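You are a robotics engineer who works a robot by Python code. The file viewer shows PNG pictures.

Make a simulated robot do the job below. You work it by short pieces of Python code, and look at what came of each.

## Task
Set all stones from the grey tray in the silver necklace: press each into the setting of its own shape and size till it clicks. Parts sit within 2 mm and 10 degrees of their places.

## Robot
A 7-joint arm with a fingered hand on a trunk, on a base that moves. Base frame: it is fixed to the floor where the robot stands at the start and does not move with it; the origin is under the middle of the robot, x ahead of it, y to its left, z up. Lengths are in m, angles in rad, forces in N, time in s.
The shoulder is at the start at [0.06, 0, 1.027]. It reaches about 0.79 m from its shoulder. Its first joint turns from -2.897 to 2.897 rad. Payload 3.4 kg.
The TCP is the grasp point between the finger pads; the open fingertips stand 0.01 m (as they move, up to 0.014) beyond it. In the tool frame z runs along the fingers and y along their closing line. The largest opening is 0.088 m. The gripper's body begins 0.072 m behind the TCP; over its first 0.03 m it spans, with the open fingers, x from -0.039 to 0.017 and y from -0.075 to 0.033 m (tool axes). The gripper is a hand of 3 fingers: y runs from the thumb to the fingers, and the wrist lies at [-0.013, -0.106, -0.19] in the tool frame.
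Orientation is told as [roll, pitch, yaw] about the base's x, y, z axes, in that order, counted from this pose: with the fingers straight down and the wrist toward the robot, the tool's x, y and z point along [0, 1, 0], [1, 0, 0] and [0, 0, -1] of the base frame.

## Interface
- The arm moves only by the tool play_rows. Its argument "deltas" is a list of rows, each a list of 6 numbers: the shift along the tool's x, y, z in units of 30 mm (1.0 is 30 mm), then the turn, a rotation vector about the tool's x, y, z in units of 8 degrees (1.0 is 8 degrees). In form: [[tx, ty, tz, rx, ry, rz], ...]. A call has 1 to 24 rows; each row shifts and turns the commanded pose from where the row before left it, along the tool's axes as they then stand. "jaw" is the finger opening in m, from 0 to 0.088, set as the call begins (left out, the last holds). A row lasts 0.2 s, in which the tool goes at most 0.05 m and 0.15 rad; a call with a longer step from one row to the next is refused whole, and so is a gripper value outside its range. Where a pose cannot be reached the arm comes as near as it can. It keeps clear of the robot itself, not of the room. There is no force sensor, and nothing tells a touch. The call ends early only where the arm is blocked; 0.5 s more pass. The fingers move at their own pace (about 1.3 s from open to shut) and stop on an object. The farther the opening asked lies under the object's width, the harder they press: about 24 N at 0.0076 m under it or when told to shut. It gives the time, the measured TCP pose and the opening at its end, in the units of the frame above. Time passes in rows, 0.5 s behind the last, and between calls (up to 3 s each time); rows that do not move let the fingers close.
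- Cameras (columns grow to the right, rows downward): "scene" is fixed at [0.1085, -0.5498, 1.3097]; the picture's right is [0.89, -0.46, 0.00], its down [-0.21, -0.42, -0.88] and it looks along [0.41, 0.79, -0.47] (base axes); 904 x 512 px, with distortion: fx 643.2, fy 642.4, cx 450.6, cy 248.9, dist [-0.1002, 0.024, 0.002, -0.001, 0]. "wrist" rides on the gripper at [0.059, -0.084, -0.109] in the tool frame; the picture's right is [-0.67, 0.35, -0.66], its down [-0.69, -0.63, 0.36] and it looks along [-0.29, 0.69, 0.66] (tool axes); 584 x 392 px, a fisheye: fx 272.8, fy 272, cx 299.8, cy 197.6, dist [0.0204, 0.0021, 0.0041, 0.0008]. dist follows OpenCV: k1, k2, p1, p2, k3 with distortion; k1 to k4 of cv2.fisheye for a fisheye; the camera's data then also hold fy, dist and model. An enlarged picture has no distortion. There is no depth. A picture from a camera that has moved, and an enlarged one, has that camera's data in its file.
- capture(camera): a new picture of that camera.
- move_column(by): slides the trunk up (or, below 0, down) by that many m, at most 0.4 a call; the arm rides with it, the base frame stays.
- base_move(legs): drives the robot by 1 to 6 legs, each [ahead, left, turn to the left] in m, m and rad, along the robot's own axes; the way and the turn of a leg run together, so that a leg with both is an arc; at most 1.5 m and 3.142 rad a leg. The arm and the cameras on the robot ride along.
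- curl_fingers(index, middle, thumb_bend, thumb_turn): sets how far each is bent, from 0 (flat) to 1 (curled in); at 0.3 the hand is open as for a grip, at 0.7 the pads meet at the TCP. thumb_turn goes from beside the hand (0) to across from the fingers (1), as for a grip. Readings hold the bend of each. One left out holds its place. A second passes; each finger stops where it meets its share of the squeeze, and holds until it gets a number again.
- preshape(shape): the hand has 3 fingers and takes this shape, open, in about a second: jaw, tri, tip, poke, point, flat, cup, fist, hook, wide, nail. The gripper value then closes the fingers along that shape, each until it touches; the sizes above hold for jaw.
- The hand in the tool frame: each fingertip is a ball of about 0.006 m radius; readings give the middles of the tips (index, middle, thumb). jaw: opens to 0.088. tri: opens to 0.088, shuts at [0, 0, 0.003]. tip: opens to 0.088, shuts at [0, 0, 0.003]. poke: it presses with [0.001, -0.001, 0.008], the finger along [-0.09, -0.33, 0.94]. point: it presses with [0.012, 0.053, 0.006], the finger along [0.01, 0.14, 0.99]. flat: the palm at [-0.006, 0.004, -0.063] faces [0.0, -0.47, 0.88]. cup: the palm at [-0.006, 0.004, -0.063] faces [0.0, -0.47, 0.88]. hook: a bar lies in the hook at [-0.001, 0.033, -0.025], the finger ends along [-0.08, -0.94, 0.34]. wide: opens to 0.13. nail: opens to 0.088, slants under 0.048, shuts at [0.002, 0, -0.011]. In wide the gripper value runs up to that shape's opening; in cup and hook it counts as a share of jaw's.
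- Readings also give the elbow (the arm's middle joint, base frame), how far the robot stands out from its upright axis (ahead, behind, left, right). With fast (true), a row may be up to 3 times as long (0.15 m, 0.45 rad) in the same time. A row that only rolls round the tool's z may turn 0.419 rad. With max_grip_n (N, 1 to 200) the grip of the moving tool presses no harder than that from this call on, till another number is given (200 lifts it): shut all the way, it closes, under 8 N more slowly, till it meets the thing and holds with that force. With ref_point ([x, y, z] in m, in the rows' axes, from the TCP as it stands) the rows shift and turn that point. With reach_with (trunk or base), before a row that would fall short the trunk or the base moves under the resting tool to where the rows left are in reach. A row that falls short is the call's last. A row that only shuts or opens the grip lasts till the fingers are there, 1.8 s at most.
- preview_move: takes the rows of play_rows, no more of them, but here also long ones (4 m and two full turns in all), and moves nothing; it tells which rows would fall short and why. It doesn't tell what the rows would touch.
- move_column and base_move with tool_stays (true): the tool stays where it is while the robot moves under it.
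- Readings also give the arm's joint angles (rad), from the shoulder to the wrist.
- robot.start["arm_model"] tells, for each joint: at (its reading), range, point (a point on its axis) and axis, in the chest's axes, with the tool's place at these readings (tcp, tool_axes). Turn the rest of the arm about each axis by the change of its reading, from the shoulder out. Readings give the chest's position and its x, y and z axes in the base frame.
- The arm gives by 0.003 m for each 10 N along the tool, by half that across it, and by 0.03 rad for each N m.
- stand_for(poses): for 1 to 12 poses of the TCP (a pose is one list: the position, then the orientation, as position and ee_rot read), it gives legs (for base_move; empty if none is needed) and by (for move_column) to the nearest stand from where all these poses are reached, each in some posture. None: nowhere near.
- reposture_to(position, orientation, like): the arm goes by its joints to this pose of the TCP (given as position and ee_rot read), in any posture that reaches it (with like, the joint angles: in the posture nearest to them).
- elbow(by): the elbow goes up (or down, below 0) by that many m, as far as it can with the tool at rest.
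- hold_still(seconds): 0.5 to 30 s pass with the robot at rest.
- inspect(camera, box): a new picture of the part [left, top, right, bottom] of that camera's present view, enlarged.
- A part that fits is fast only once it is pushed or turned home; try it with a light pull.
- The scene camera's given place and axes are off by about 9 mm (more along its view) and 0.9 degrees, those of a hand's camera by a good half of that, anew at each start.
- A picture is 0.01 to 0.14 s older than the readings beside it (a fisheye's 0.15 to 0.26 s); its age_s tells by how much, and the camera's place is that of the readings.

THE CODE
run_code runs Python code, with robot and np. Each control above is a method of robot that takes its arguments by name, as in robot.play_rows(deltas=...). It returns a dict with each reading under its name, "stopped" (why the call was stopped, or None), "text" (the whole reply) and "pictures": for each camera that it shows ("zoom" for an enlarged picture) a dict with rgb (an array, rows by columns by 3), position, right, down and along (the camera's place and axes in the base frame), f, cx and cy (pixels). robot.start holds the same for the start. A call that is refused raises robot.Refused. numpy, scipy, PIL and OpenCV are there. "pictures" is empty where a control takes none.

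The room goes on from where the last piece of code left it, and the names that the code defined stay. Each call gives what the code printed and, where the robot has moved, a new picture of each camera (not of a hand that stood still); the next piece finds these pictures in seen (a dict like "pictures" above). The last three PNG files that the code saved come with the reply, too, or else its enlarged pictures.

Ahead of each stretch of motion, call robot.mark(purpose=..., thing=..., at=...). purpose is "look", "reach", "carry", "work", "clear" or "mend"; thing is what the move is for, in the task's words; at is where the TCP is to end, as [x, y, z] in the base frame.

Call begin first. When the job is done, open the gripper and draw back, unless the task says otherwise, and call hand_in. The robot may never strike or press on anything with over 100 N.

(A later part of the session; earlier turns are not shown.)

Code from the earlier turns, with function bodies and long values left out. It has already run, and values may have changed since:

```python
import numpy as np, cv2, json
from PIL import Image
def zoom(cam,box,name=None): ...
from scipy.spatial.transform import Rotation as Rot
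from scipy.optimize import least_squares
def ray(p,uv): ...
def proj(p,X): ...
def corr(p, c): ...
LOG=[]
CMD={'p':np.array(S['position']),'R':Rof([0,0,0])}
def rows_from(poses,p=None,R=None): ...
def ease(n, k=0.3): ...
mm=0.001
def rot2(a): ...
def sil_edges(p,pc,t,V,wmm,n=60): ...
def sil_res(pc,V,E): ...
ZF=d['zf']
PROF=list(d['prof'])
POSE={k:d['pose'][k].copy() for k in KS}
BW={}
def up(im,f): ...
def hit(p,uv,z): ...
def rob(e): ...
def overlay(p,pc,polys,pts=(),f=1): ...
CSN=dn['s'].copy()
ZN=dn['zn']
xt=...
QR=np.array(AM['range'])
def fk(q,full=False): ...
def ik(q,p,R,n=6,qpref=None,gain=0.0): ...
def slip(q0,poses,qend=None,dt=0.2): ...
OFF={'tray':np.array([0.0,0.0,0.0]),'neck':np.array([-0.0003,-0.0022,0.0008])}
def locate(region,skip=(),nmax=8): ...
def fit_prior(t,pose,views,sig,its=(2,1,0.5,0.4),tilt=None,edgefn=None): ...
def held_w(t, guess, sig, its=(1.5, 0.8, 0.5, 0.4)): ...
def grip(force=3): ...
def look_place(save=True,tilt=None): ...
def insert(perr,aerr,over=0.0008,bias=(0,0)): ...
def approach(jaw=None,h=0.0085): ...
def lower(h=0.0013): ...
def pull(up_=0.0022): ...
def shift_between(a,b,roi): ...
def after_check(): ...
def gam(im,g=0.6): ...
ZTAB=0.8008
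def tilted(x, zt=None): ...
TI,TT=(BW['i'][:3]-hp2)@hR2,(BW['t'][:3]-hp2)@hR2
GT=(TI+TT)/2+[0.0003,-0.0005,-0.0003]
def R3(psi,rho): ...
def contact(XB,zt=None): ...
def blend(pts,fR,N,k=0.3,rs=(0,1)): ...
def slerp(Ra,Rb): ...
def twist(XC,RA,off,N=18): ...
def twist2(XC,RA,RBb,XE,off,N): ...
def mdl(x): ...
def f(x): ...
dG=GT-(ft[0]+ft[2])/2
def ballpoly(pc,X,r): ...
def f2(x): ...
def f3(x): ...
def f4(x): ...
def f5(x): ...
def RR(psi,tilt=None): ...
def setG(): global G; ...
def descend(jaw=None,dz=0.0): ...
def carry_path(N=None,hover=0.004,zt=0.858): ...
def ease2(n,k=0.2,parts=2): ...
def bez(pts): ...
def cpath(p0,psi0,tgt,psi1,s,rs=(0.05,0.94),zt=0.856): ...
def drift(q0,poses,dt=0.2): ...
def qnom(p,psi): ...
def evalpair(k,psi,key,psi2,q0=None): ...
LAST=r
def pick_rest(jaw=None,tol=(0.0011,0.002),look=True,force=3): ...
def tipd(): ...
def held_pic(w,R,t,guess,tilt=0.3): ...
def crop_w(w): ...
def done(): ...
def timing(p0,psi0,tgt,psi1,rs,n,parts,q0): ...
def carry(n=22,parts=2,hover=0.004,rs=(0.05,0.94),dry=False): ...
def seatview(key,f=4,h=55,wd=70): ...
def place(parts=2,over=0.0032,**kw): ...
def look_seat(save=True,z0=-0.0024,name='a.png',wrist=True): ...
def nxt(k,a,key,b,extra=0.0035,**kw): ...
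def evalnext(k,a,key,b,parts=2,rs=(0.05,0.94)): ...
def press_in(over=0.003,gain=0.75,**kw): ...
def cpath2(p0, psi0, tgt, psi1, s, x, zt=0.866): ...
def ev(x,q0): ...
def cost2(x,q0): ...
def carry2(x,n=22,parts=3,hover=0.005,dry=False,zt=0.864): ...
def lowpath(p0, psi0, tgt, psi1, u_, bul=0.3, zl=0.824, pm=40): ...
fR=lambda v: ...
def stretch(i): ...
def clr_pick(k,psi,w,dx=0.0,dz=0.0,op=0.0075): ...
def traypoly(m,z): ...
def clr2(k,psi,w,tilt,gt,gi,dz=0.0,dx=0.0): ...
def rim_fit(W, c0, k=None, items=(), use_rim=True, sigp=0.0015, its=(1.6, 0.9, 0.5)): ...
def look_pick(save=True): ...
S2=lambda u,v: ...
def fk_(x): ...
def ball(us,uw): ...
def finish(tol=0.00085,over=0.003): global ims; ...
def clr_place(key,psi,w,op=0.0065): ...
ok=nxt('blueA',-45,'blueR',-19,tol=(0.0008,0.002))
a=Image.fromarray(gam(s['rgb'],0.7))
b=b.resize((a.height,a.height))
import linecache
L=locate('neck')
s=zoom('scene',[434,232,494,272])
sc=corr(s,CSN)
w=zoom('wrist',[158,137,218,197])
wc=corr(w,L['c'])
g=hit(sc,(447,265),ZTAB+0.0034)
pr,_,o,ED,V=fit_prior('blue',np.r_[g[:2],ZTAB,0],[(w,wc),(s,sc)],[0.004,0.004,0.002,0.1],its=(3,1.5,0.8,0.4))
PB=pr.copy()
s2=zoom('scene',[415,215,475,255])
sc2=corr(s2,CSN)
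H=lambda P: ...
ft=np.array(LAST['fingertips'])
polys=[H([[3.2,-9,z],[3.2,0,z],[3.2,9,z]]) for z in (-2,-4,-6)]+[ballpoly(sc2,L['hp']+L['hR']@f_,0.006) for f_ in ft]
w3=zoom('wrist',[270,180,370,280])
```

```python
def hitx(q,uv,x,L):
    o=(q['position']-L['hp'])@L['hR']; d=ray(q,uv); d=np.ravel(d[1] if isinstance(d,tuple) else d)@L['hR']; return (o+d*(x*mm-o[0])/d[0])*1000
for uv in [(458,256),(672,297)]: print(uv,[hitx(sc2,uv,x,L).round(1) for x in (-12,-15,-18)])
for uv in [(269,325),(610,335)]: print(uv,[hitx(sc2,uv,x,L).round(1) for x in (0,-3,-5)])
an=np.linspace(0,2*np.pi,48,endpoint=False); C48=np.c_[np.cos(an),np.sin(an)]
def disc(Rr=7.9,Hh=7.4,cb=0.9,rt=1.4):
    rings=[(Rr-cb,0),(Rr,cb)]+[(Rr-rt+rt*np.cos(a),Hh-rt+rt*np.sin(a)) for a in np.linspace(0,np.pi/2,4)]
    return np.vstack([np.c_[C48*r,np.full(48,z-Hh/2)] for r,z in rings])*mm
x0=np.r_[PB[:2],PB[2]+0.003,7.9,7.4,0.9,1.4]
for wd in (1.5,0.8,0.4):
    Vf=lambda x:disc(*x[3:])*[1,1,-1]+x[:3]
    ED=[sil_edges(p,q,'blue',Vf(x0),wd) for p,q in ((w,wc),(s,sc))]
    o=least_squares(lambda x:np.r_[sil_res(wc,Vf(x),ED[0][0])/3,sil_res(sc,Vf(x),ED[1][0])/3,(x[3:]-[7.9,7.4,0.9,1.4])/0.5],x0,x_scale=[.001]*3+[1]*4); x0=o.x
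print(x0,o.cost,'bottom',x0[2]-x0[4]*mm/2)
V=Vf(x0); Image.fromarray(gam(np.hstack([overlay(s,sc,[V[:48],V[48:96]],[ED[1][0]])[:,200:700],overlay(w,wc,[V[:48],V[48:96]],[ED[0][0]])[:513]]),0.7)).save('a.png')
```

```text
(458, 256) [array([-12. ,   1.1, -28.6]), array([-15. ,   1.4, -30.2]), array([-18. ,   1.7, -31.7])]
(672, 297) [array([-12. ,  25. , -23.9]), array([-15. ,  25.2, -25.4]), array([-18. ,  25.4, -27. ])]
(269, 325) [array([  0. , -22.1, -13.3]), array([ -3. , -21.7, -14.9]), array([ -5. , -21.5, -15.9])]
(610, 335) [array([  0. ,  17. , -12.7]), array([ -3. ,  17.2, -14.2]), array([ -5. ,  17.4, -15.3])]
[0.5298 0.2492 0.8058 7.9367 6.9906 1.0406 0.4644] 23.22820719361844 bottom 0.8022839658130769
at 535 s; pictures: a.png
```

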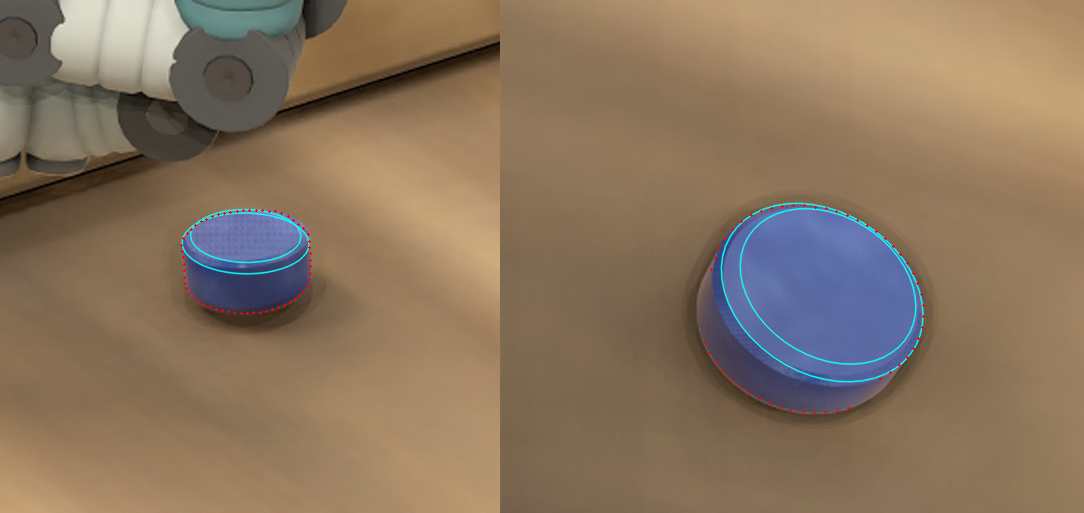

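```python
for i,(p,R,r) in enumerate(LOG[:16]):
    ft=np.array(r['fingertips']); B=np.array(r['position'])+ft@R.T
    print(i,round(r['time_s'],1),np.array(r['position']).round(4),'cmd z',round(p[2],4),'gap',r['finger_gap'],'ball z',B[[0,2],2].round(4),(ft[[0,2]]*1000).round(1).tolist())
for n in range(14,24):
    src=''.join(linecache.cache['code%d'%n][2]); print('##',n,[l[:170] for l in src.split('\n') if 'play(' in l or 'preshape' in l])
print(GT,TI,TT,BW['i'][3],BW['t'][3])
```

```text
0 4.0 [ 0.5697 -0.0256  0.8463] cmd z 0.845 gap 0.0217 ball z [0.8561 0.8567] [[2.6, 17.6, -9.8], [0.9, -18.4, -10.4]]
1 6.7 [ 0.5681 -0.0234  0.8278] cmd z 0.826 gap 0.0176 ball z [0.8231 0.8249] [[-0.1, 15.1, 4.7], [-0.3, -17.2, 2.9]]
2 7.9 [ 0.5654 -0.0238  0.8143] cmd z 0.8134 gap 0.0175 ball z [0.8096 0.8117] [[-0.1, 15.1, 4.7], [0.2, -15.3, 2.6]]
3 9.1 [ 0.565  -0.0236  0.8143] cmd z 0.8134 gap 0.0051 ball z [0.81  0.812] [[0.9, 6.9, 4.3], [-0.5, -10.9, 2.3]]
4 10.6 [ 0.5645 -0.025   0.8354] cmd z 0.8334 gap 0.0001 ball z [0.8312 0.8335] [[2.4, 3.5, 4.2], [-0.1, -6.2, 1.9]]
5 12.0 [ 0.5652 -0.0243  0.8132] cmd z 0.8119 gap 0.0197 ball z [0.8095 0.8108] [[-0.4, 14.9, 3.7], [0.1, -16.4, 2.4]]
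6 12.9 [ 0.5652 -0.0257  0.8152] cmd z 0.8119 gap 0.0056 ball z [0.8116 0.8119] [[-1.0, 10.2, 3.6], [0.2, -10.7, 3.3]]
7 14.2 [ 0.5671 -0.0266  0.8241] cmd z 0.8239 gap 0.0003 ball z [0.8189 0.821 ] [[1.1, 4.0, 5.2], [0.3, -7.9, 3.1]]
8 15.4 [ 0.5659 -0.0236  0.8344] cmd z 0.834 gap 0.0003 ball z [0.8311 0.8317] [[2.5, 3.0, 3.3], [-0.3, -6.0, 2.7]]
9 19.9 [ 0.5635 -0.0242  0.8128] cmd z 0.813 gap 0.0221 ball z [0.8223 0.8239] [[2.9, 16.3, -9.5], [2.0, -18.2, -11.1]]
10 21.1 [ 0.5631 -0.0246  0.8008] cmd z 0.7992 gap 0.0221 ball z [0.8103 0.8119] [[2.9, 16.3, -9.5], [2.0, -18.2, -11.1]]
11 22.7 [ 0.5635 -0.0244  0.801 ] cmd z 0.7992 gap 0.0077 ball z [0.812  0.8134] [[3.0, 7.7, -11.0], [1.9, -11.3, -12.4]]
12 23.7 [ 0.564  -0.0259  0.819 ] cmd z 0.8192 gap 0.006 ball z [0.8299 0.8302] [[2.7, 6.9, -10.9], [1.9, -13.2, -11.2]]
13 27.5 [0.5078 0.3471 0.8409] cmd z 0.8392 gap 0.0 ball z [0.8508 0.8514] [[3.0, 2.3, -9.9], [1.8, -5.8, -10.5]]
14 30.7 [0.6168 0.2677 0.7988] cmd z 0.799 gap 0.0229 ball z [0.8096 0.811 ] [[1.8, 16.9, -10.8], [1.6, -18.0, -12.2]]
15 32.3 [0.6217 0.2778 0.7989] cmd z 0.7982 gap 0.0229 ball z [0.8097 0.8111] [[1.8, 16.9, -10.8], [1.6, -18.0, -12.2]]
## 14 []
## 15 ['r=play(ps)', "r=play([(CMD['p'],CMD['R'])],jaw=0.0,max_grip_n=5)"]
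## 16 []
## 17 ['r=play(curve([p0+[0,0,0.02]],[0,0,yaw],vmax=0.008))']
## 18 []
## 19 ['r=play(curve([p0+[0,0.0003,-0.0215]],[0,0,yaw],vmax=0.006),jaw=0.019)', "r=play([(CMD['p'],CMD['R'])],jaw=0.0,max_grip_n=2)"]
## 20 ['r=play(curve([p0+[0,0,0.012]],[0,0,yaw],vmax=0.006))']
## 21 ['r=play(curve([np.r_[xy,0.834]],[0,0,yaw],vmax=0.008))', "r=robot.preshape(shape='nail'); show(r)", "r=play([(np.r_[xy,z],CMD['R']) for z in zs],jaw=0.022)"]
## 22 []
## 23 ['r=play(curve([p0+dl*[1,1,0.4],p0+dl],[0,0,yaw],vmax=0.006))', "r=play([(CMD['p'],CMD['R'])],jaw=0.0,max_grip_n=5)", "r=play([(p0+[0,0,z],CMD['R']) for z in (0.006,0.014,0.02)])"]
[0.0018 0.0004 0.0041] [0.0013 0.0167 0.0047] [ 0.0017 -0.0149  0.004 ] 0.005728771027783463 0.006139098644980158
at 535 s; pictures: none, as the robot has not moved
```

```python
GN=np.array([3.0,-0.4,-5.5])*mm   # nail line in the hand frame
XU=np.r_[PB[:2],ZTAB+0.0055]
def R4(psi,rho): return R3(np.radians(psi),np.radians(rho))@Rot.from_rotvec([-0.02,0,0]).as_matrix()
def fR4(a,b): return lambda u:R4(a[0]+(b[0]-a[0])*u,a[1]+(b[1]-a[1])*u)
def rollpath(X0,a,X1,b,N,rs=(0.12,0.95),up_=0.009,s=None):
    s=ease(N,0.2) if s is None else s; P=bez([X0,X0+[0,0,up_],X0*0.5+X1*0.5+[0,0,up_],X1+[0,0,up_*0.5],X1])(s); f=fR4(a,b)
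    return [(P[i]-f(u)@GN,f(u)) for i,u in enumerate(np.clip((s-rs[0])/(rs[1]-rs[0]),0,1))]
qn=np.array(LAST['joint angles'])
def q_at(X,a):
    q=qn.copy(); f=slerp(CMD['R'],R4(*a)); X0=CMD['p']+CMD['R']@GN
    for u in np.linspace(0,1,25)[1:]: q=ik(q,X0+(X-X0)*u-f(u)@GN,f(u),n=3)
    return q
out=[]
for r0,r1 in [(-30,55),(30,-52)]:
  for y0 in (-20,0,20,35):
    q0=q_at(XU,(y0,r0))
    for y1 in (-50,-35,-20,0,20,45,70):
        X1=np.array([0.535,0.215,ZTAB+0.009]); ps=rollpath(XU,(y0,r0),X1,(y1,r1),44); S,dd,qs=drift(q0,[(XU-R4(y0,r0)@GN,R4(y0,r0))]+ps)
        a=R4(y0,r0).T@[0,0,-1]; sa=S@a; dn=(sa-np.minimum.accumulate(sa)).max()
        if np.abs(np.diff(qs,axis=0)).max()<0.2: out.append((r0,y0,y1,round(dn,3),S[-1].round(2),np.minimum(qs-QR[:,0],QR[:,1]-qs).min().round(2),np.abs(np.diff(qs,axis=0)).max().round(2),q0.round(1),qs[-1].round(1)))
for o in out: print(*o)
```

```text
-30 -20 -50 0.012 [-0.02  0.13 -0.01] -0.83 0.19 [-0.   0.6  0.7  1.7 -1.3  1.4  1.4] [ 0.4  0.2  0.7  2.5 -2.5  0.7  3.8]
-30 -20 0 0.13 [-0.04 -0.06  0.17] 0.37 0.11 [-0.   0.6  0.7  1.7 -1.3  1.4  1.4] [ 1.4  1.2  1.4  2.1 -0.7  0.2  0.5]
-30 -20 20 0.159 [ 0.   -0.04  0.18] 0.45 0.12 [-0.   0.6  0.7  1.7 -1.3  1.4  1.4] [ 1.2  1.4  1.5  1.8 -0.5  0.6  0. ]
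-30 -20 45 0.177 [ 0.04 -0.02  0.17] 0.49 0.14 [-0.   0.6  0.7  1.7 -1.3  1.4  1.4] [ 1.   1.5  1.5  1.4 -0.4  1.2 -0.3]
-30 -20 70 0.193 [0.04 0.01 0.13] 0.27 0.18 [-0.   0.6  0.7  1.7 -1.3  1.4  1.4] [ 0.5  1.5  1.4  0.8 -0.3  1.7 -0.6]
-30 0 -20 0.088 [-0.   -0.04  0.1 ] 0.2 0.07 [ 0.1  0.4  0.8  1.9 -1.3  1.1  1.2] [ 1.2  0.5  1.1  2.4 -0.5 -0.4  1. ]
-30 0 0 0.129 [-0.02 -0.07  0.16] 0.41 0.09 [ 0.1  0.4  0.8  1.9 -1.3  1.1  1.2] [ 1.4  1.1  1.4  2.1 -0.5  0.1  0.4]
-30 0 20 0.155 [ 0.01 -0.06  0.17] 0.49 0.1 [ 0.1  0.4  0.8  1.9 -1.3  1.1  1.2] [ 1.2  1.4  1.4  1.8 -0.4  0.6 -0. ]
-30 0 45 0.171 [ 0.05 -0.04  0.16] 0.51 0.13 [ 0.1  0.4  0.8  1.9 -1.3  1.1  1.2] [ 0.9  1.4  1.4  1.4 -0.3  1.2 -0.3]
-30 0 70 0.19 [ 0.05 -0.01  0.13] 0.27 0.17 [ 0.1  0.4  0.8  1.9 -1.3  1.1  1.2] [ 0.5  1.5  1.4  0.8 -0.3  1.7 -0.6]
-30 20 -35 0.113 [ 0.04 -0.08  0.11] 0.11 0.1 [ 0.2  0.3  0.8  2.1 -1.4  0.7  1. ] [ 0.4  0.2  0.5  2.5 -0.1 -0.6  1.1]
-30 20 -20 0.096 [ 0.01 -0.05  0.11] 0.2 0.06 [ 0.2  0.3  0.8  2.1 -1.4  0.7  1. ] [ 1.3  0.6  1.3  2.4 -0.3 -0.4  0.7]
-30 20 0 0.121 [-0.   -0.07  0.14] 0.42 0.08 [ 0.2  0.3  0.8  2.1 -1.4  0.7  1. ] [ 1.4  1.1  1.4  2.1 -0.4  0.1  0.2]
-30 20 20 0.142 [ 0.03 -0.06  0.15] 0.5 0.1 [ 0.2  0.3  0.8  2.1 -1.4  0.7  1. ] [ 1.2  1.3  1.4  1.8 -0.3  0.6 -0.1]
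-30 20 45 0.157 [ 0.06 -0.05  0.14] 0.49 0.14 [ 0.2  0.3  0.8  2.1 -1.4  0.7  1. ] [ 0.9  1.4  1.4  1.4 -0.2  1.1 -0.4]
-30 20 70 0.182 [ 0.06 -0.03  0.12] 0.28 0.18 [ 0.2  0.3  0.8  2.1 -1.4  0.7  1. ] [ 0.5  1.5  1.3  0.8 -0.2  1.7 -0.6]
-30 35 -35 0.092 [ 0.04 -0.05  0.08] 0.11 0.11 [ 0.3  0.2  0.8  2.1 -1.5  0.4  0.9] [ 0.9  0.3  1.   2.5  0.1 -0.6  0.9]
-30 35 -20 0.083 [-0.   -0.04  0.1 ] 0.2 0.11 [ 0.3  0.2  0.8  2.1 -1.5  0.4  0.9] [ 1.3  0.7  1.3  2.4 -0.2 -0.3  0.5]
-30 35 0 0.101 [-0.01 -0.05  0.12] 0.42 0.12 [ 0.3  0.2  0.8  2.1 -1.5  0.4  0.9] [ 1.3  1.1  1.4  2.1 -0.2  0.1  0.1]
-30 35 20 0.119 [ 0.02 -0.05  0.13] 0.42 0.14 [ 0.3  0.2  0.8  2.1 -1.5  0.4  0.9] [ 1.2  1.2  1.4  1.8 -0.2  0.6 -0.2]
-30 35 45 0.134 [ 0.05 -0.04  0.12] 0.42 0.18 [ 0.3  0.2  0.8  2.1 -1.5  0.4  0.9] [ 0.9  1.3  1.3  1.4 -0.2  1.1 -0.4]
30 0 0 0.154 [ 0.02 -0.11  0.19] 0.4 0.2 [ 0.8  0.3  0.9  2.2  1.2  0.2 -0.9] [-0.7  0.5 -0.1  1.8 -1.2  1.1  1.1]
30 0 20 0.125 [ 0.03 -0.11  0.16] 0.4 0.15 [ 0.8  0.3  0.9  2.2  1.2  0.2 -0.9] [-0.6  0.3 -0.   2.1 -1.6  0.8  1.1]
30 0 45 0.13 [-0.02 -0.11  0.14] 0.24 0.16 [ 0.8  0.3  0.9  2.2  1.2  0.2 -0.9] [-0.4  0.1 -0.   2.3 -2.3  0.5  1.5]
30 0 70 0.064 [ 0.06 -0.04  0.11] 0.19 0.15 [ 0.8  0.3  0.9  2.2  1.2  0.2 -0.9] [ 1.1  0.3  1.3  2.4 -0.2 -0.3 -1.3]
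30 20 0 0.153 [ 0.01 -0.12  0.18] 0.51 0.19 [ 0.5  0.3  0.5  2.   1.   0.6 -1. ] [-0.7  0.5 -0.2  1.8 -1.2  1.1  1. ]
30 20 20 0.137 [ 0.01 -0.13  0.16] 0.46 0.16 [ 0.5  0.3  0.5  2.   1.   0.6 -1. ] [-0.7  0.3 -0.2  2.1 -1.6  0.8  1.1]
at 535 s; pictures: none, as the robot has not moved
```

```python
import time
def rpath(x,sg,N,s=None,X0=None,rr=None,h1=0.009):
    y0,y1,ym,kr,xx,yy=x; r0,r1=((-30,55) if sg>0 else (33,-52)) if rr is None else rr; X0=XU if X0 is None else X0
    X1=np.array([xx,yy,(ZTAB if yy>0.1 else ZF)+h1]); up_=0.012 if yy>0.1 else 0.03
    s=np.linspace(0,1,N+1) if s is None else s; P=bez([X0,X0+[0,0,up_*0.7],X0*0.5+X1*0.5+[0,0,up_*1.2],X1+[0,0,up_*0.5],X1])(s); out=[]
    for p,u in zip(P,s):
        R=R4(y0+(y1-y0)*u+ym*np.sin(np.pi*u),r0+(r1-r0)*(u+kr*np.sin(np.pi*u)/np.pi)); out.append((p-R@GN,R))
    return out
Q0={}
def rcost(x,sg,full=False):
    key=(sg,int(round(x[0]/5))*5)
    if key not in Q0: Q0[key]=q_at(XU,(key[1],-30 if sg>0 else 33))
    ps=rpath(x,sg,14); S,dd,qs=drift(Q0[key],ps,dt=8.8/14); a=ps[0][1].T@[0,0,-1]; sa=S@a; dn=(sa-np.minimum.accumulate(sa)).max()
    b=np.cross([0,1,0],a); mg=np.minimum(qs-QR[:,0],QR[:,1]-qs).min(); J=fk(qs[-1],True)[3]; dq=np.abs(np.diff(qs,axis=0)).max()
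    c=dn+0.2*np.abs(S@b).max()+2*max(0,0.25-mg)+2*max(0,0.92-J[3,2])+2*max(0,0.885-J[5,2])+0.3*max(0,dq-0.25)+0.0001*abs(x[2])
    return (c,round(dn,3),(S@b)[-1].round(3),mg.round(2),dq.round(2),qs[0].round(1),qs[-1].round(1),J[[3,5],2].round(2)) if full else c
rng=np.random.default_rng(0); t0=time.time(); POP=[]
LO=np.array([-15,-100,-30,-0.6,0.48,0.13]); HI=np.array([35,110,30,0.6,0.60,0.22]); LO2,HI2=LO.copy(),HI.copy(); LO2[4:],HI2[4:]=[0.54,-0.06],[0.62,0.03]
while time.time()-t0<25:
    sg=rng.choice([-1,1]); lo,hi=(LO,HI) if rng.random()<0.5 else (LO2,HI2); x=lo+(hi-lo)*rng.random(6)
    try: POP.append((rcost(x,sg),sg,x))
    except Exception: pass
POP.sort(key=lambda a:a[0]); print(len(POP))
for sg in (1,-1):
    for reg in (0,1):
        for c,_,x in [p for p in POP if p[1]==sg and (p[2][5]<0.1)==reg][:3]: print(sg,x.round(2),*rcost(x,sg,True)[1:])
```

```text
1041
1 [ -2.79 -22.13   5.93   0.03   0.6    0.21] 0.067 -0.018 0.45 0.13 [ 0.1  0.5  0.8  1.9 -1.3  1.1  1.2] [ 0.8  0.5  0.9  2.1 -0.6 -0.4  1.1] [1.11 0.9 ]
1 [ 12.94 -27.72   3.17   0.04   0.57   0.21] 0.071 -0.011 0.3 0.14 [ 0.2  0.3  0.8  2.  -1.4  0.8  1.1] [ 0.8  0.4  0.8  2.3 -0.3 -0.4  1. ] [1.13 0.9 ]
1 [22.24 34.1   0.31 -0.58  0.6   0.13] 0.074 0.018 0.49 0.22 [ 0.3  0.3  0.8  2.1 -1.4  0.6  1. ] [ 0.9  1.4  1.3  1.  -0.2  1.3 -0.4] [0.93 0.9 ]
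1 [28.57 -0.93  3.7  -0.43  0.62 -0.04] 0.058 0.022 0.45 0.24 [ 0.3  0.2  0.8  2.1 -1.5  0.5  1. ] [ 1.2  1.3  1.2  1.2  0.   0.9 -0.3] [0.96 0.9 ]
1 [30.   -5.95 -5.6  -0.23  0.56 -0.  ] 0.063 -0.02 0.44 0.23 [ 0.3  0.2  0.8  2.1 -1.5  0.5  0.9] [ 1.5  1.1  1.2  1.7  0.2  0.6 -0.5] [1.01 0.9 ]
1 [ 23.78  19.8  -14.35  -0.3    0.59   0.02] 0.075 0.029 0.48 0.24 [ 0.3  0.3  0.8  2.1 -1.4  0.6  1. ] [ 1.1  1.3  1.2  1.  -0.   1.3 -0.5] [0.95 0.9 ]
-1 [ -6.87  -9.95 -20.33  -0.03   0.55   0.13] 0.021 0.021 0.34 0.21 [ 0.9  0.3  1.1  2.2  1.8  0.1 -1.4] [ 0.3  0.6  0.9  1.8  1.5 -1.4 -2. ] [1.09 0.93]
-1 [ -7.37 -13.01 -27.48   0.32   0.59   0.15] 0.015 0.023 0.34 0.27 [ 0.9  0.3  1.   2.2  1.8  0.1 -1.4] [ 0.1  0.8  0.7  1.6  1.5 -1.5 -2.1] [1.07 0.93]
-1 [ -8.37 108.24   2.98  -0.48   0.58   0.17] 0.017 0.095 0.33 0.24 [ 1.   0.4  1.2  2.2  0.5 -0.  -0.1] [ 1.3  1.3  1.5  1.8 -0.4  0.6 -2.2] [0.97 0.93]
-1 [ -6.37  -7.03 -27.12  -0.34   0.62  -0.01] 0.016 0.015 0.35 0.19 [ 0.9  0.3  1.1  2.2  1.7  0.1 -1.4] [ 0.6  0.7  0.8  1.7  1.3 -1.1 -2.3] [1.08 0.94]
-1 [-14.41 -27.68  -3.69  -0.12   0.54  -0.04] 0.03 0.036 0.3 0.13 [ 0.6  0.2  0.8  2.3 -0.5 -0.1  1.1] [ 0.5  0.6  0.6  1.8 -1.6  1.3  1. ] [1.1  0.94]
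-1 [-11.85  36.65  20.83  -0.4    0.55  -0.06] 0.036 0.072 0.32 0.22 [ 1.   0.3  1.2  2.3  0.6 -0.1 -0.1] [ 1.4  0.4  1.   2.2 -0.2 -0.3 -1.3] [1.13 0.94]
at 535 s; pictures: none, as the robot has not moved
```

```python
import os,glob
fl=sorted(glob.glob('*'),key=os.path.getmtime); print(os.getcwd(),len(fl),fl[-12:])
print([hit(sc,uv,ZTAB).round(4) for uv in [(0,262),(735,35)]])
cam=L['W']['position']; print(cam)
S_=robot.capture(camera='scene')['pictures']['scene']; print(proj(corr(S_,CSN),cam))
z=zoom('scene',[310,100,430,180]); zc=corr(z,CSN); Image.fromarray(gam(overlay(z,zc,[ballpoly(zc,np.array(cam),0.02)],[]),0.7)).save('a.png')
```

```text
/workdir/runs/start0 6 ['now.json', 'printed.txt', 'c.png', 'pics', 'b.png', 'a.png']
[array([0.4833, 0.2814, 0.8008]), array([0.5974, 0.2955, 0.8008])]
[0.4305 0.2931 0.9574]
[[391.61   164.0149]]
at 535 s; pictures: a.png
```

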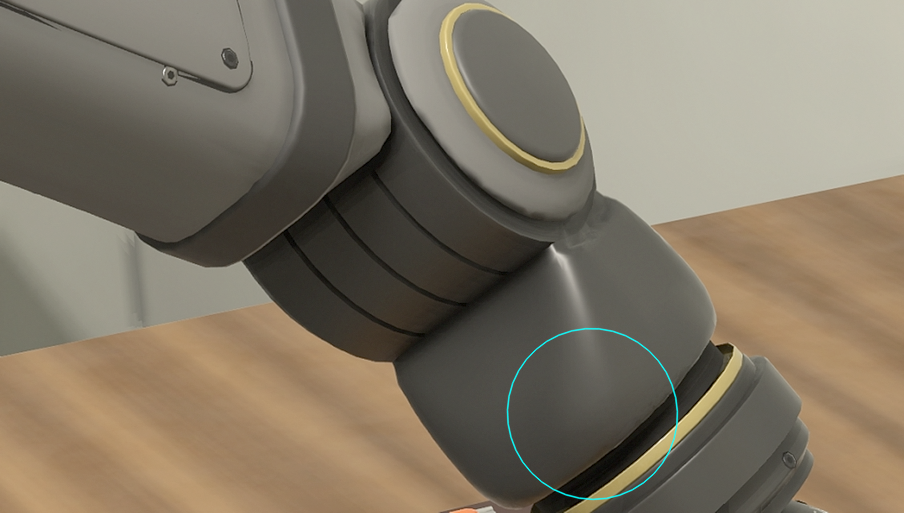

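```python
fl=sorted(glob.glob('pics/*scene*')); print(len(fl),fl[-12:])
ims_=[np.array(Image.open(f).convert('RGB')) for f in fl[-14:]]
crops=[gam(im[115:215,255:395],0.7) for im in ims_ if im.shape[1]==904]
Image.fromarray(up(np.vstack([np.hstack(crops[i:i+4]) for i in (0,4,8)]),2)).save('a.png')
```

```text
248 ['pics/883_scene.json', 'pics/883_scene.png', 'pics/914_scene.json', 'pics/914_scene.png', 'pics/927_scene.json', 'pics/927_scene.png', 'pics/939_scene.json', 'pics/939_scene.png', 'pics/957_scene.json', 'pics/957_scene.png', 'pics/987_scene.json', 'pics/987_scene.png']
Traceback (most recent call last):
  File "code213", line 2, in <module>
    ims_=[np.array(Image.open(f).convert('RGB')) for f in fl[-14:]]
                   ~~~~~~~~~~^^^
PIL.UnidentifiedImageError: cannot identify image file 'pics/866_scene.json'
at 535 s; pictures: none, as the robot has not moved
```

```python
fl=sorted(glob.glob('pics/*_scene.png'),key=lambda f:int(os.path.basename(f).split('_')[0])); print(fl[-14:])
ims_=[np.array(Image.open(f).convert('RGB')) for f in fl[-14:]]
crops=[gam(im[115:215,255:395],0.7) for im in ims_]
Image.fromarray(up(np.vstack([np.hstack(crops[i:i+4]) for i in (0,4,8)]),2)).save('a.png')
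```

```text
['pics/1800_scene.png', 'pics/1825_scene.png', 'pics/1835_scene.png', 'pics/1854_scene.png', 'pics/1876_scene.png', 'pics/1931_scene.png', 'pics/1944_scene.png', 'pics/1955_scene.png', 'pics/1973_scene.png', 'pics/2004_scene.png', 'pics/2041_scene.png', 'pics/2072_scene.png', 'pics/2076_scene.png', 'pics/2087_scene.png']
at 535 s; pictures: a.png
```

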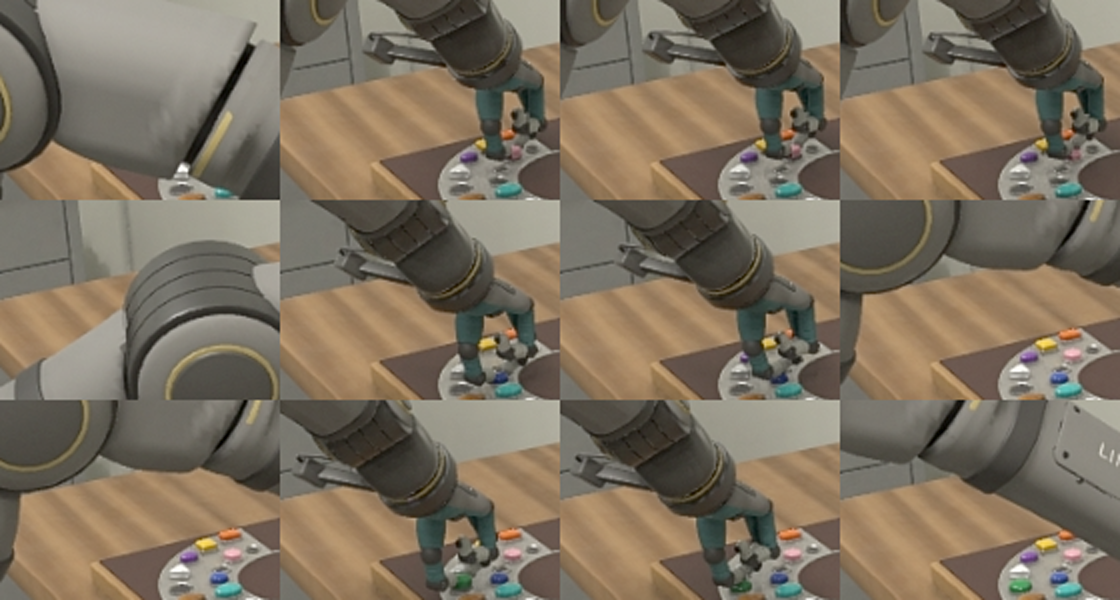

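```python
CAMC=np.array([0.063,-0.094,-0.119])
def env_clear(P,r):
    P=np.atleast_2d(P); d1=P[:,2]-ZTAB-r
    db=np.maximum((0.2814+(P[:,0]-0.4833)*0.1236-P[:,1])*0.992,0); d2=np.hypot(db,np.maximum(P[:,2]-0.834,0))-r
    l=(P[:,:2]-xt[:2])@rot2(xt[2]); m=np.minimum(xt[3]-np.abs(l[:,0]),xt[4]-np.abs(l[:,1])); dd=np.where(m>0.004,m-0.004,np.where(m<0,-m,0)); d3=np.hypot(dd,np.maximum(P[:,2]-xt[5],0))-r
    d4=np.min([np.linalg.norm(P-POSE[k][:3]-[0,0,0.003],axis=1)-0.009-r for k in ('blackA','redA')],axis=0)
    return np.minimum(np.minimum(d1,d2),np.minimum(d3,d4))
KN=np.array([[3,-29,-14.5],[3,25,-14.5],[-9,1,-30],[-9,30,-25],[3,-38,-35],[3,40,-25]])*mm
def rcost(x,sg,full=False,rr=(33,-52)):
    key=(sg,int(round(x[0]/5))*5)
    if key not in Q0: Q0[key]=q_at(XU,(key[1],rr[0]))
    ps=rpath(x,sg,14,rr=rr); S,dd,qs=drift(Q0[key],ps,dt=8.8/14); a=ps[0][1].T@[0,0,-1]; sa=S@a; dn=(sa-np.minimum.accumulate(sa)).max()
    b=np.cross([0,1,0],a); mg=np.minimum(qs-QR[:,0],QR[:,1]-qs).min(); J=fk(qs[-1],True)[3]; dq=np.abs(np.diff(qs,axis=0)).max()
    cc=min(env_clear(p+R@CAMC,0.02).min() for p,R in ps); ck=min(env_clear(p+KN@R.T,0.007).min() for p,R in ps); ce=env_clear(ps[-1][0]+[0,0,0.0]+np.array([[0,0,0.01]]),0.0).min()
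    c=dn+0.2*np.abs(S@b).max()+2*max(0,0.25-mg)+2*max(0,0.92-J[3,2])+2*max(0,0.885-J[5,2])+0.3*max(0,dq-0.2)+0.0001*abs(x[2])+10*max(0,0.009-cc)+10*max(0,0.002-ck)+0.1*max(0,0.12-qs[:,5].min())
    return (c,round(dn,3),(S@b)[-1].round(3),mg.round(2),dq.round(2),qs[0].round(1),qs[-1].round(1),J[[3,5],2].round(2),round(cc*1000),round(ck*1000),qs[:,5].min().round(2)) if full else c
print(xt,traypoly(0,0)[:,:2].round(3))
t0=time.time(); POP=[]
LO=np.array([-42,-80,-25,-0.5,0.46,0.12]); HI=np.array([-10,20,25,0.5,0.62,0.16]); LO2,HI2=LO.copy(),HI.copy(); LO2[4:],HI2[4:]=[0.53,-0.14],[0.66,0.03]
while time.time()-t0<25:
    lo,hi=(LO,HI) if rng.random()<0.4 else (LO2,HI2); x=lo+(hi-lo)*rng.random(6)
    try: POP.append((rcost(x,-1),-1,x))
    except Exception: pass
POP.sort(key=lambda a:a[0]); print(len(POP))
for reg in (0,1):
    for c,_,x in [p for p in POP if (p[2][5]<0.1)==reg][:6]: print(round(c,3),x.round(3),*rcost(x,-1,True)[1:])
```

```text
[ 0.5863 -0.0419  0.2059  0.1052  0.1353  0.8102  0.8009] [[ 0.662  0.112]
 [ 0.456  0.069]
 [ 0.511 -0.196]
 [ 0.717 -0.153]]
959
0.073 [-12.851  16.663  -6.012   0.337   0.619   0.128] 0.046 0.029 0.31 0.16 [ 0.7  0.2  0.9  2.3 -0.6 -0.1  1.2] [ 0.1  0.5  0.5  1.9 -1.8  0.8  1. ] [1.11 0.93] 10 6 -0.08
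0.076 [-14.651  14.24    0.449   0.201   0.526   0.122] 0.047 0.041 0.3 0.14 [ 0.6  0.2  0.8  2.3 -0.5 -0.1  1.1] [ 0.4  0.2  0.7  2.2 -1.8  0.9  1.2] [1.14 0.93] 10 6 -0.09
0.076 [-14.713  16.194  -7.303  -0.16    0.561   0.128] 0.049 0.031 0.3 0.18 [ 0.6  0.2  0.8  2.3 -0.5 -0.1  1.1] [ 0.2  0.3  0.6  2.1 -1.8  0.8  1.1] [1.14 0.93] 10 6 -0.09
0.118 [-41.679  11.791 -13.919  -0.395   0.515   0.128] 0.035 0.003 0.21 0.23 [ 0.3  0.2  0.8  2.3 -1.7  0.5  2.8] [ 0.3  0.2  0.7  2.3 -1.7  0.9  1.2] [1.14 0.93] 10 6 0.47
0.137 [-12.519  -1.461   4.298   0.423   0.596   0.129] 0.042 0.04 0.31 0.17 [ 0.8  0.2  0.9  2.3 -0.6 -0.1  1.2] [ 0.1  0.6  0.6  1.7 -1.6  1.2  1. ] [1.1  0.93] 2 6 -0.08
0.149 [-12.459   9.413  19.094   0.082   0.527   0.131] 0.083 0.077 0.31 0.3 [ 1.   0.3  1.2  2.3  0.6 -0.1 -0.1] [-0.1  0.2  0.3  2.2 -1.6  0.9  1.2] [1.14 0.93] 10 6 -0.07
0.044 [-12.834 -15.705 -15.885  -0.065   0.654  -0.137] 0.015 0.038 0.31 0.14 [ 0.7  0.2  0.9  2.3 -0.6 -0.1  1.2] [ 0.4  0.8  0.4  1.3 -1.6  0.9  0.7] [1.05 0.94] 13 6 -0.08
0.046 [-15.953 -25.838  -3.619   0.041   0.568  -0.134] 0.016 0.044 0.3 0.17 [ 0.5  0.2  0.7  2.3 -0.4 -0.1  1.1] [ 0.5  0.6  0.4  1.6 -1.6  1.   0.9] [1.09 0.94] 13 6 -0.09
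0.05 [-15.929 -47.395  -2.151  -0.292   0.542  -0.094] 0.02 0.041 0.3 0.13 [ 0.5  0.2  0.7  2.3 -0.4 -0.1  1.1] [ 0.4  0.7  0.4  1.5 -1.4  1.4  1. ] [1.07 0.94] 13 6 -0.09
0.054 [-16.935 -42.185   1.948  -0.271   0.639  -0.109] 0.004 0.048 0.29 0.26 [ 0.4  0.1  0.6  2.3 -0.4 -0.1  1.1] [ 0.2  1.1  0.3  0.8 -1.3  1.4  0.7] [0.99 0.94] 10 6 -0.09
0.055 [-16.753  -2.453   2.663   0.371   0.649  -0.064] 0.024 0.048 0.29 0.19 [ 0.4  0.1  0.6  2.3 -0.4 -0.1  1.1] [ 0.4  0.7  0.4  1.6 -1.7  0.8  0.8] [1.09 0.94] 11 6 -0.09
0.063 [-12.768 -20.609 -16.685   0.097   0.653  -0.119] 0.033 0.041 0.31 0.17 [ 0.7  0.2  0.9  2.3 -0.6 -0.1  1.2] [ 0.3  0.9  0.3  1.2 -1.5  1.   0.7] [1.04 0.94] 13 6 -0.08
at 535 s; pictures: none, as the robot has not moved
```

```python
DV=disc(7.93,7.4,0.6,1.6)
def fit_disc(X0,Rm0,views,sig=(0.003,0.003,0.003),its=(1.5,0.8,0.4),srot=None):
    x=np.r_[X0,0,0,0]; Vf=lambda x:DV@(Rot.from_rotvec(x[3:]).as_matrix()@Rm0).T+x[:3]
    for wd in its:
        ED=[sil_edges(p,q,'blue',Vf(x),wd) for p,q in views]
        f=lambda x:np.concatenate([rob(sil_res(q,Vf(x),E[0])/E[1]/0.15) for (p,q),E in zip(views,ED) if len(E[0])>3]+[(x[:3]-X0)/np.array(sig),x[3:]/(1e-4 if srot is None else srot)])
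        o=least_squares(f,x,x_scale=[.001]*3+[.05]*3); x=o.x
    return x[:3],Rot.from_rotvec(x[3:]).as_matrix()@Rm0,o.cost,ED,Vf(x)
RINV=np.diag([1.,-1,-1])
for vs,sg_ in [([(w,wc),(s,sc)],(3e-3,3e-3,3e-3)),([(s,sc)],(3e-3,3e-3,1e-5)),([(w,wc)],(3e-3,3e-3,3e-3)),([(w,wc)],(3e-3,3e-3,1e-5))]:
    X,_,c_,ED,V=fit_disc(np.r_[PB[:2],ZTAB+0.0037],RINV,vs,sg_); print(X.round(4),round(c_,1),[len(e[0]) for e in ED])
XD,_,_,ED,V=fit_disc(np.r_[PB[:2],ZTAB+0.0037],RINV,[(w,wc),(s,sc)],(3e-3,3e-3,3e-3))
Image.fromarray(gam(np.hstack([overlay(s,sc,[V[:48],V[48:96]],[ED[1][0]])[:,200:700],overlay(w,wc,[V[:48],V[48:96]],[ED[0][0]])[:513]]),0.7)).save('a.png')
RP=R4(-16,33); offh=L['hp']-CMD['p']; X0=CMD['p']+offh+CMD['R']@GN; tg=np.r_[XD[:2],ZTAB+0.0055]-RP[:,2]*0.012
aps=blend([X0,X0*0.4+tg*0.6+[0,-0.012,0.012],tg-RP[:,2]*0.02,tg],slerp(CMD['R'],RP),10,rs=(0,0.9)); aps=[(q-Q@GN-offh,Q) for q,Q in aps]
rows=np.array(rows_from(aps)); print((np.linalg.norm(rows[:,3:],axis=1).max()*np.radians(8)).round(3),[round(env_clear(p+KN@R.T,0.007).min()*1000) for p,R in aps])
print(slip(qn,[(CMD['p'],CMD['R'])]+aps)[1].round(2)); print(robot.preview_move(deltas=rows.tolist())['text'][:300])
```

```text
[0.5299 0.2492 0.8052] 10.1 [50, 54]
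[0.531  0.2508 0.8045] 4.4 [60]
[0.5291 0.2494 0.806 ] 1.6 [50]
[0.5301 0.249  0.8045] 2.7 [50]
0.1 [59, 57, 53, 49, 44, 38, 31, 24, 19, 17]
[[ 0.37 -0.11  0.75  2.15 -0.69  0.76  1.38]
 [ 0.37 -0.11  0.75  2.16 -0.68  0.74  1.37]
 [ 0.37 -0.11  0.73  2.17 -0.66  0.67  1.35]
 [ 0.38 -0.11  0.7   2.19 -0.61  0.56  1.31]
 [ 0.38 -0.09  0.65  2.21 -0.55  0.43  1.24]
 [ 0.37 -0.07  0.61  2.23 -0.45  0.3   1.15]
 [ 0.34 -0.03  0.54  2.24 -0.25  0.18  0.93]
 [ 0.39  0.02  0.56  2.26  0.6   0.08  0.08]
 [ 0.69  0.08  0.84  2.27  1.79  0.09 -1.15]
 [ 0.62  0.1   0.79  2.27  2.02  0.08 -1.38]
 [ 0.57  0.11  0.74  2.26  2.1   0.08 -1.45]]
every row is in reach
fingertips at the last pose, as now bent (base frame): [[0.533, 0.241, 0.822], [0.519, 0.216, 0.843], [0.524, 0.241, 0.822]]
at 535 s; pictures: scene, wrist, a.png
```

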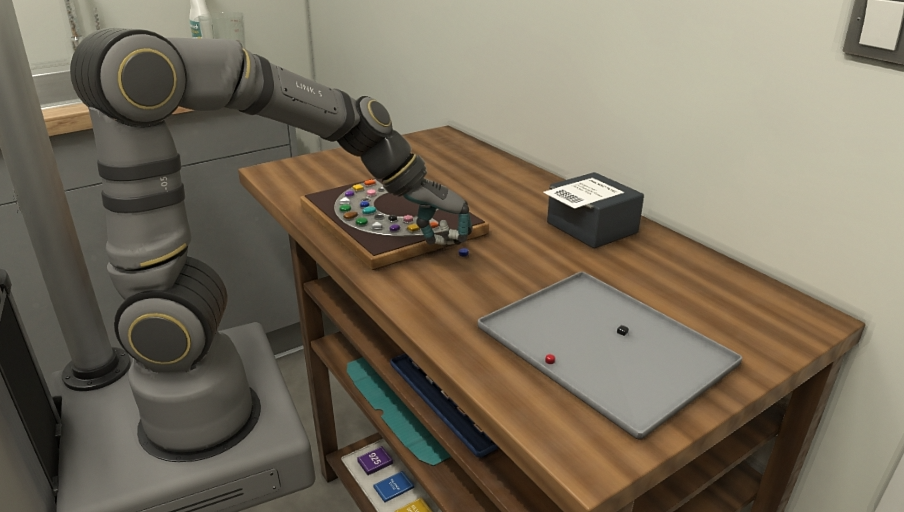

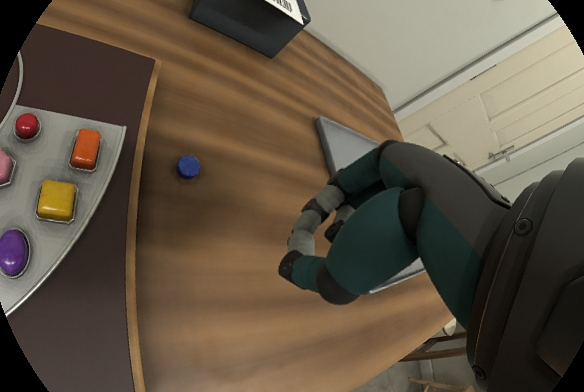

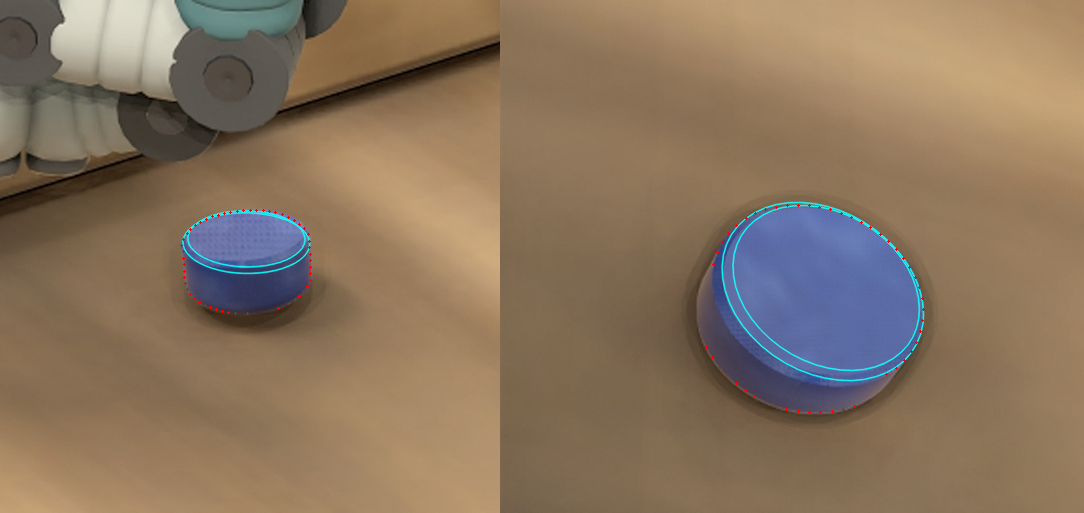

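```python
def appr(y0,r0=33,N=10):
    RP=R4(y0,r0); tg=np.r_[XD[:2],ZTAB+0.0055]-RP[:,2]*0.012
    a=blend([X0,X0*0.4+tg*0.6+[0,-0.012,0.012],tg-RP[:,2]*0.02,tg],slerp(CMD['R'],RP),N,rs=(0,0.9)); return [(q-Q@GN-offh,Q) for q,Q in a]
XU=np.r_[XD[:2],ZTAB+0.0055]; print(QR.T)
for y0 in (-38,-34,-30,-26,-22):
    qs=slip(qn,[(CMD['p'],CMD['R'])]+appr(y0,N=30))[1]; Q0[(-1,int(round(y0/5))*5)]=qs[-1]; print(y0,qs[-1].round(2),qs[:,5].min().round(2))
    for y1,xx,yy in [(-15,0.575,-0.11),(-30,0.575,-0.11),(-45,0.575,-0.11),(-30,0.56,-0.08),(0,0.575,-0.11),(-15,0.63,-0.11)]:
        print('    ',y1,xx,yy,*rcost([y0,y1,0,0,xx,yy],-1,True)[1:])
Image.fromarray(np.hstack([up(gam(s['rgb'][190:330,370:530],0.6),5),up(gam(w['rgb'][190:330+100,180:440],0.6),3)[:700]])).save('a.png')
```

```text
[[-2.8623 -1.4661 -2.5656  0.0349 -2.8623 -2.0071 -3.002 ]
 [ 2.8623  2.0595  2.5656  2.5656  2.8623  2.0071  3.002 ]]
-38 [ 0.43  0.08  0.8   2.29 -1.64  0.36  2.7 ] 0.33
     -15 0.575 -0.11 0.019 -0.003 0.21 0.49 [ 0.4  0.1  0.8  2.3 -1.7  0.4  2.8] [ 0.5  0.5  0.5  1.8 -1.7  0.9  0.9] [1.11 0.94] 13 6 0.37
     -30 0.575 -0.11 0.008 0.006 0.21 0.47 [ 0.4  0.1  0.8  2.3 -1.7  0.4  2.8] [ 0.5  0.7  0.4  1.6 -1.5  1.2  0.9] [1.08 0.94] 13 6 0.39
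     -45 0.575 -0.11 0.004 0.012 0.21 0.45 [ 0.4  0.1  0.8  2.3 -1.7  0.4  2.8] [ 0.4  0.8  0.4  1.3 -1.4  1.4  0.9] [1.05 0.94] 13 6 0.41
     -30 0.56 -0.08 0.006 0.004 0.21 0.46 [ 0.4  0.1  0.8  2.3 -1.7  0.4  2.8] [ 0.4  0.6  0.5  1.7 -1.5  1.2  1. ] [1.09 0.94] 4 6 0.39
     0 0.575 -0.11 0.042 -0.018 0.21 0.5 [ 0.4  0.1  0.8  2.3 -1.7  0.4  2.8] [ 0.7  0.4  0.5  1.9 -2.   0.6  1. ] [1.12 0.94] 5 6 0.35
     -15 0.63 -0.11 0.011 0.004 0.21 0.49 [ 0.4  0.1  0.8  2.3 -1.7  0.4  2.8] [ 0.5  0.7  0.4  1.5 -1.6  0.9  0.8] [1.07 0.94] 13 6 0.37
-34 [ 0.45  0.07  0.79  2.3  -1.73  0.28  2.72] 0.24
     -15 0.575 -0.11 0.023 -0.009 0.19 0.57 [ 0.4  0.1  0.8  2.3 -1.8  0.3  2.8] [ 0.5  0.5  0.4  1.8 -1.7  0.9  0.9] [1.11 0.94] 13 6 0.29
     -30 0.575 -0.11 0.01 -0.0 0.19 0.55 [ 0.4  0.1  0.8  2.3 -1.8  0.3  2.8] [ 0.4  0.7  0.4  1.6 -1.5  1.1  0.9] [1.08 0.94] 13 6 0.31
     -45 0.575 -0.11 0.005 0.006 0.19 0.54 [ 0.4  0.1  0.8  2.3 -1.8  0.3  2.8] [ 0.4  0.8  0.4  1.3 -1.4  1.4  0.9] [1.05 0.94] 13 6 0.33
     -30 0.56 -0.08 0.008 -0.001 0.19 0.55 [ 0.4  0.1  0.8  2.3 -1.8  0.3  2.8] [ 0.4  0.6  0.5  1.7 -1.5  1.2  1. ] [1.09 0.94] 4 6 0.32
     0 0.575 -0.11 0.046 -0.025 0.19 0.6 [ 0.4  0.1  0.8  2.3 -1.8  0.3  2.8] [ 0.6  0.4  0.4  1.9 -2.   0.6  1. ] [1.12 0.94] 5 6 0.27
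     -15 0.63 -0.11 0.013 -0.002 0.19 0.58 [ 0.4  0.1  0.8  2.3 -1.8  0.3  2.8] [ 0.4  0.7  0.4  1.5 -1.6  0.9  0.8] [1.07 0.94] 13 6 0.3
-30 [ 0.48  0.07  0.77  2.3  -1.85  0.2   2.77] 0.16
     -15 0.575 -0.11 0.032 -0.018 0.13 0.72 [ 0.5  0.1  0.8  2.3 -2.   0.3  2.9] [ 0.5  0.5  0.4  1.8 -1.7  0.9  0.9] [1.11 0.94] 13 6 0.21
     -30 0.575 -0.11 0.016 -0.009 0.13 0.69 [ 0.5  0.1  0.8  2.3 -2.   0.3  2.9] [ 0.4  0.7  0.4  1.6 -1.5  1.1  0.9] [1.08 0.94] 13 6 0.23
     -45 0.575 -0.11 0.01 -0.002 0.13 0.67 [ 0.5  0.1  0.8  2.3 -2.   0.3  2.9] [ 0.3  0.8  0.3  1.3 -1.4  1.4  0.9] [1.05 0.94] 13 6 0.25
     -30 0.56 -0.08 0.016 -0.009 0.13 0.68 [ 0.5  0.1  0.8  2.3 -2.   0.3  2.9] [ 0.4  0.6  0.4  1.7 -1.5  1.2  1. ] [1.09 0.94] 4 6 0.24
     0 0.575 -0.11 0.056 -0.037 0.13 0.75 [ 0.5  0.1  0.8  2.3 -2.   0.3  2.9] [ 0.6  0.4  0.4  1.9 -2.   0.6  1. ] [1.12 0.94] 5 6 0.19
     -15 0.63 -0.11 0.02 -0.012 0.13 0.72 [ 0.5  0.1  0.8  2.3 -2.   0.3  2.9] [ 0.4  0.7  0.3  1.5 -1.6  0.9  0.8] [1.07 0.94] 13 6 0.22
-26 [ 0.49  0.07  0.75  2.29 -2.07  0.12  2.91] 0.09
     -15 0.575 -0.11 0.083 -0.046 0.02 1.03 [ 0.5  0.1  0.8  2.3 -2.2  0.2  3. ] [ 0.2  0.5  0.1  1.8 -1.6  0.8  1. ] [1.11 0.94] 13 6 0.12
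     -30 0.575 -0.11 0.048 -0.028 0.02 0.95 [ 0.5  0.1  0.8  2.3 -2.2  0.2  3. ] [ 0.3  0.6  0.2  1.6 -1.4  1.   0.9] [1.09 0.94] 13 6 0.15
     -45 0.575 -0.11 0.033 -0.019 0.02 0.91 [ 0.5  0.1  0.8  2.3 -2.2  0.2  3. ] [ 0.2  0.8  0.2  1.3 -1.3  1.3  0.9] [1.05 0.94] 13 6 0.17
     -30 0.56 -0.08 0.046 -0.027 0.02 0.93 [ 0.5  0.1  0.8  2.3 -2.2  0.2  3. ] [ 0.2  0.6  0.2  1.7 -1.4  1.1  1. ] [1.1  0.94] 4 6 0.16
     0 0.575 -0.11 0.152 -0.085 0.02 1.17 [ 0.5  0.1  0.8  2.3 -2.2  0.2  3. ] [ 0.1  0.4 -0.2  1.9 -1.9  0.4  1.2] [1.12 0.94] 5 6 0.09
     -15 0.63 -0.11 0.074 -0.042 0.02 1.05 [ 0.5  0.1  0.8  2.3 -2.2  0.2  3. ] [ 0.2  0.7  0.   1.5 -1.4  0.8  0.8] [1.08 0.94] 13 6 0.13
-22 [-0.73  0.07 -0.53  2.29 -0.63 -0.07  1.45] -0.07
     -15 0.575 -0.11 0.048 0.037 0.28 0.44 [-0.8  0.1 -0.6  2.3 -0.5 -0.1  1.4] [-0.1  0.5 -0.4  1.8 -1.4  0.6  0.9] [1.11 0.94] 13 6 -0.11
     -30 0.575 -0.11 0.031 0.035 0.28 0.2 [-0.8  0.1 -0.6  2.3 -0.5 -0.1  1.4] [-0.3  0.7 -0.6  1.6 -1.   0.8  0.8] [1.08 0.94] 13 6 -0.11
     -45 0.575 -0.11 0.016 0.009 0.28 0.17 [-0.8  0.1 -0.6  2.3 -0.5 -0.1  1.4] [-0.3  0.9 -0.7  1.3 -0.6  1.   0.6] [1.04 0.94] 13 6 -0.11
     -30 0.56 -0.08 0.029 0.034 0.28 0.16 [-0.8  0.1 -0.6  2.3 -0.5 -0.1  1.4] [-0.4  0.7 -0.6  1.7 -1.   0.8  0.8] [1.09 0.94] 4 6 -0.11
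     0 0.575 -0.11 0.077 0.017 0.28 0.69 [-0.8  0.1 -0.6  2.3 -0.5 -0.1  1.4] [ 0.1  0.4 -0.2  1.9 -1.9  0.5  1.2] [1.12 0.94] 5 6 -0.11
     -15 0.63 -0.11 0.049 0.038 0.28 0.53 [-0.8  0.1 -0.6  2.3 -0.5 -0.1  1.4] [-0.   0.7 -0.3  1.5 -1.3  0.7  0.7] [1.08 0.94] 13 6 -0.11
at 535 s; pictures: a.png
```

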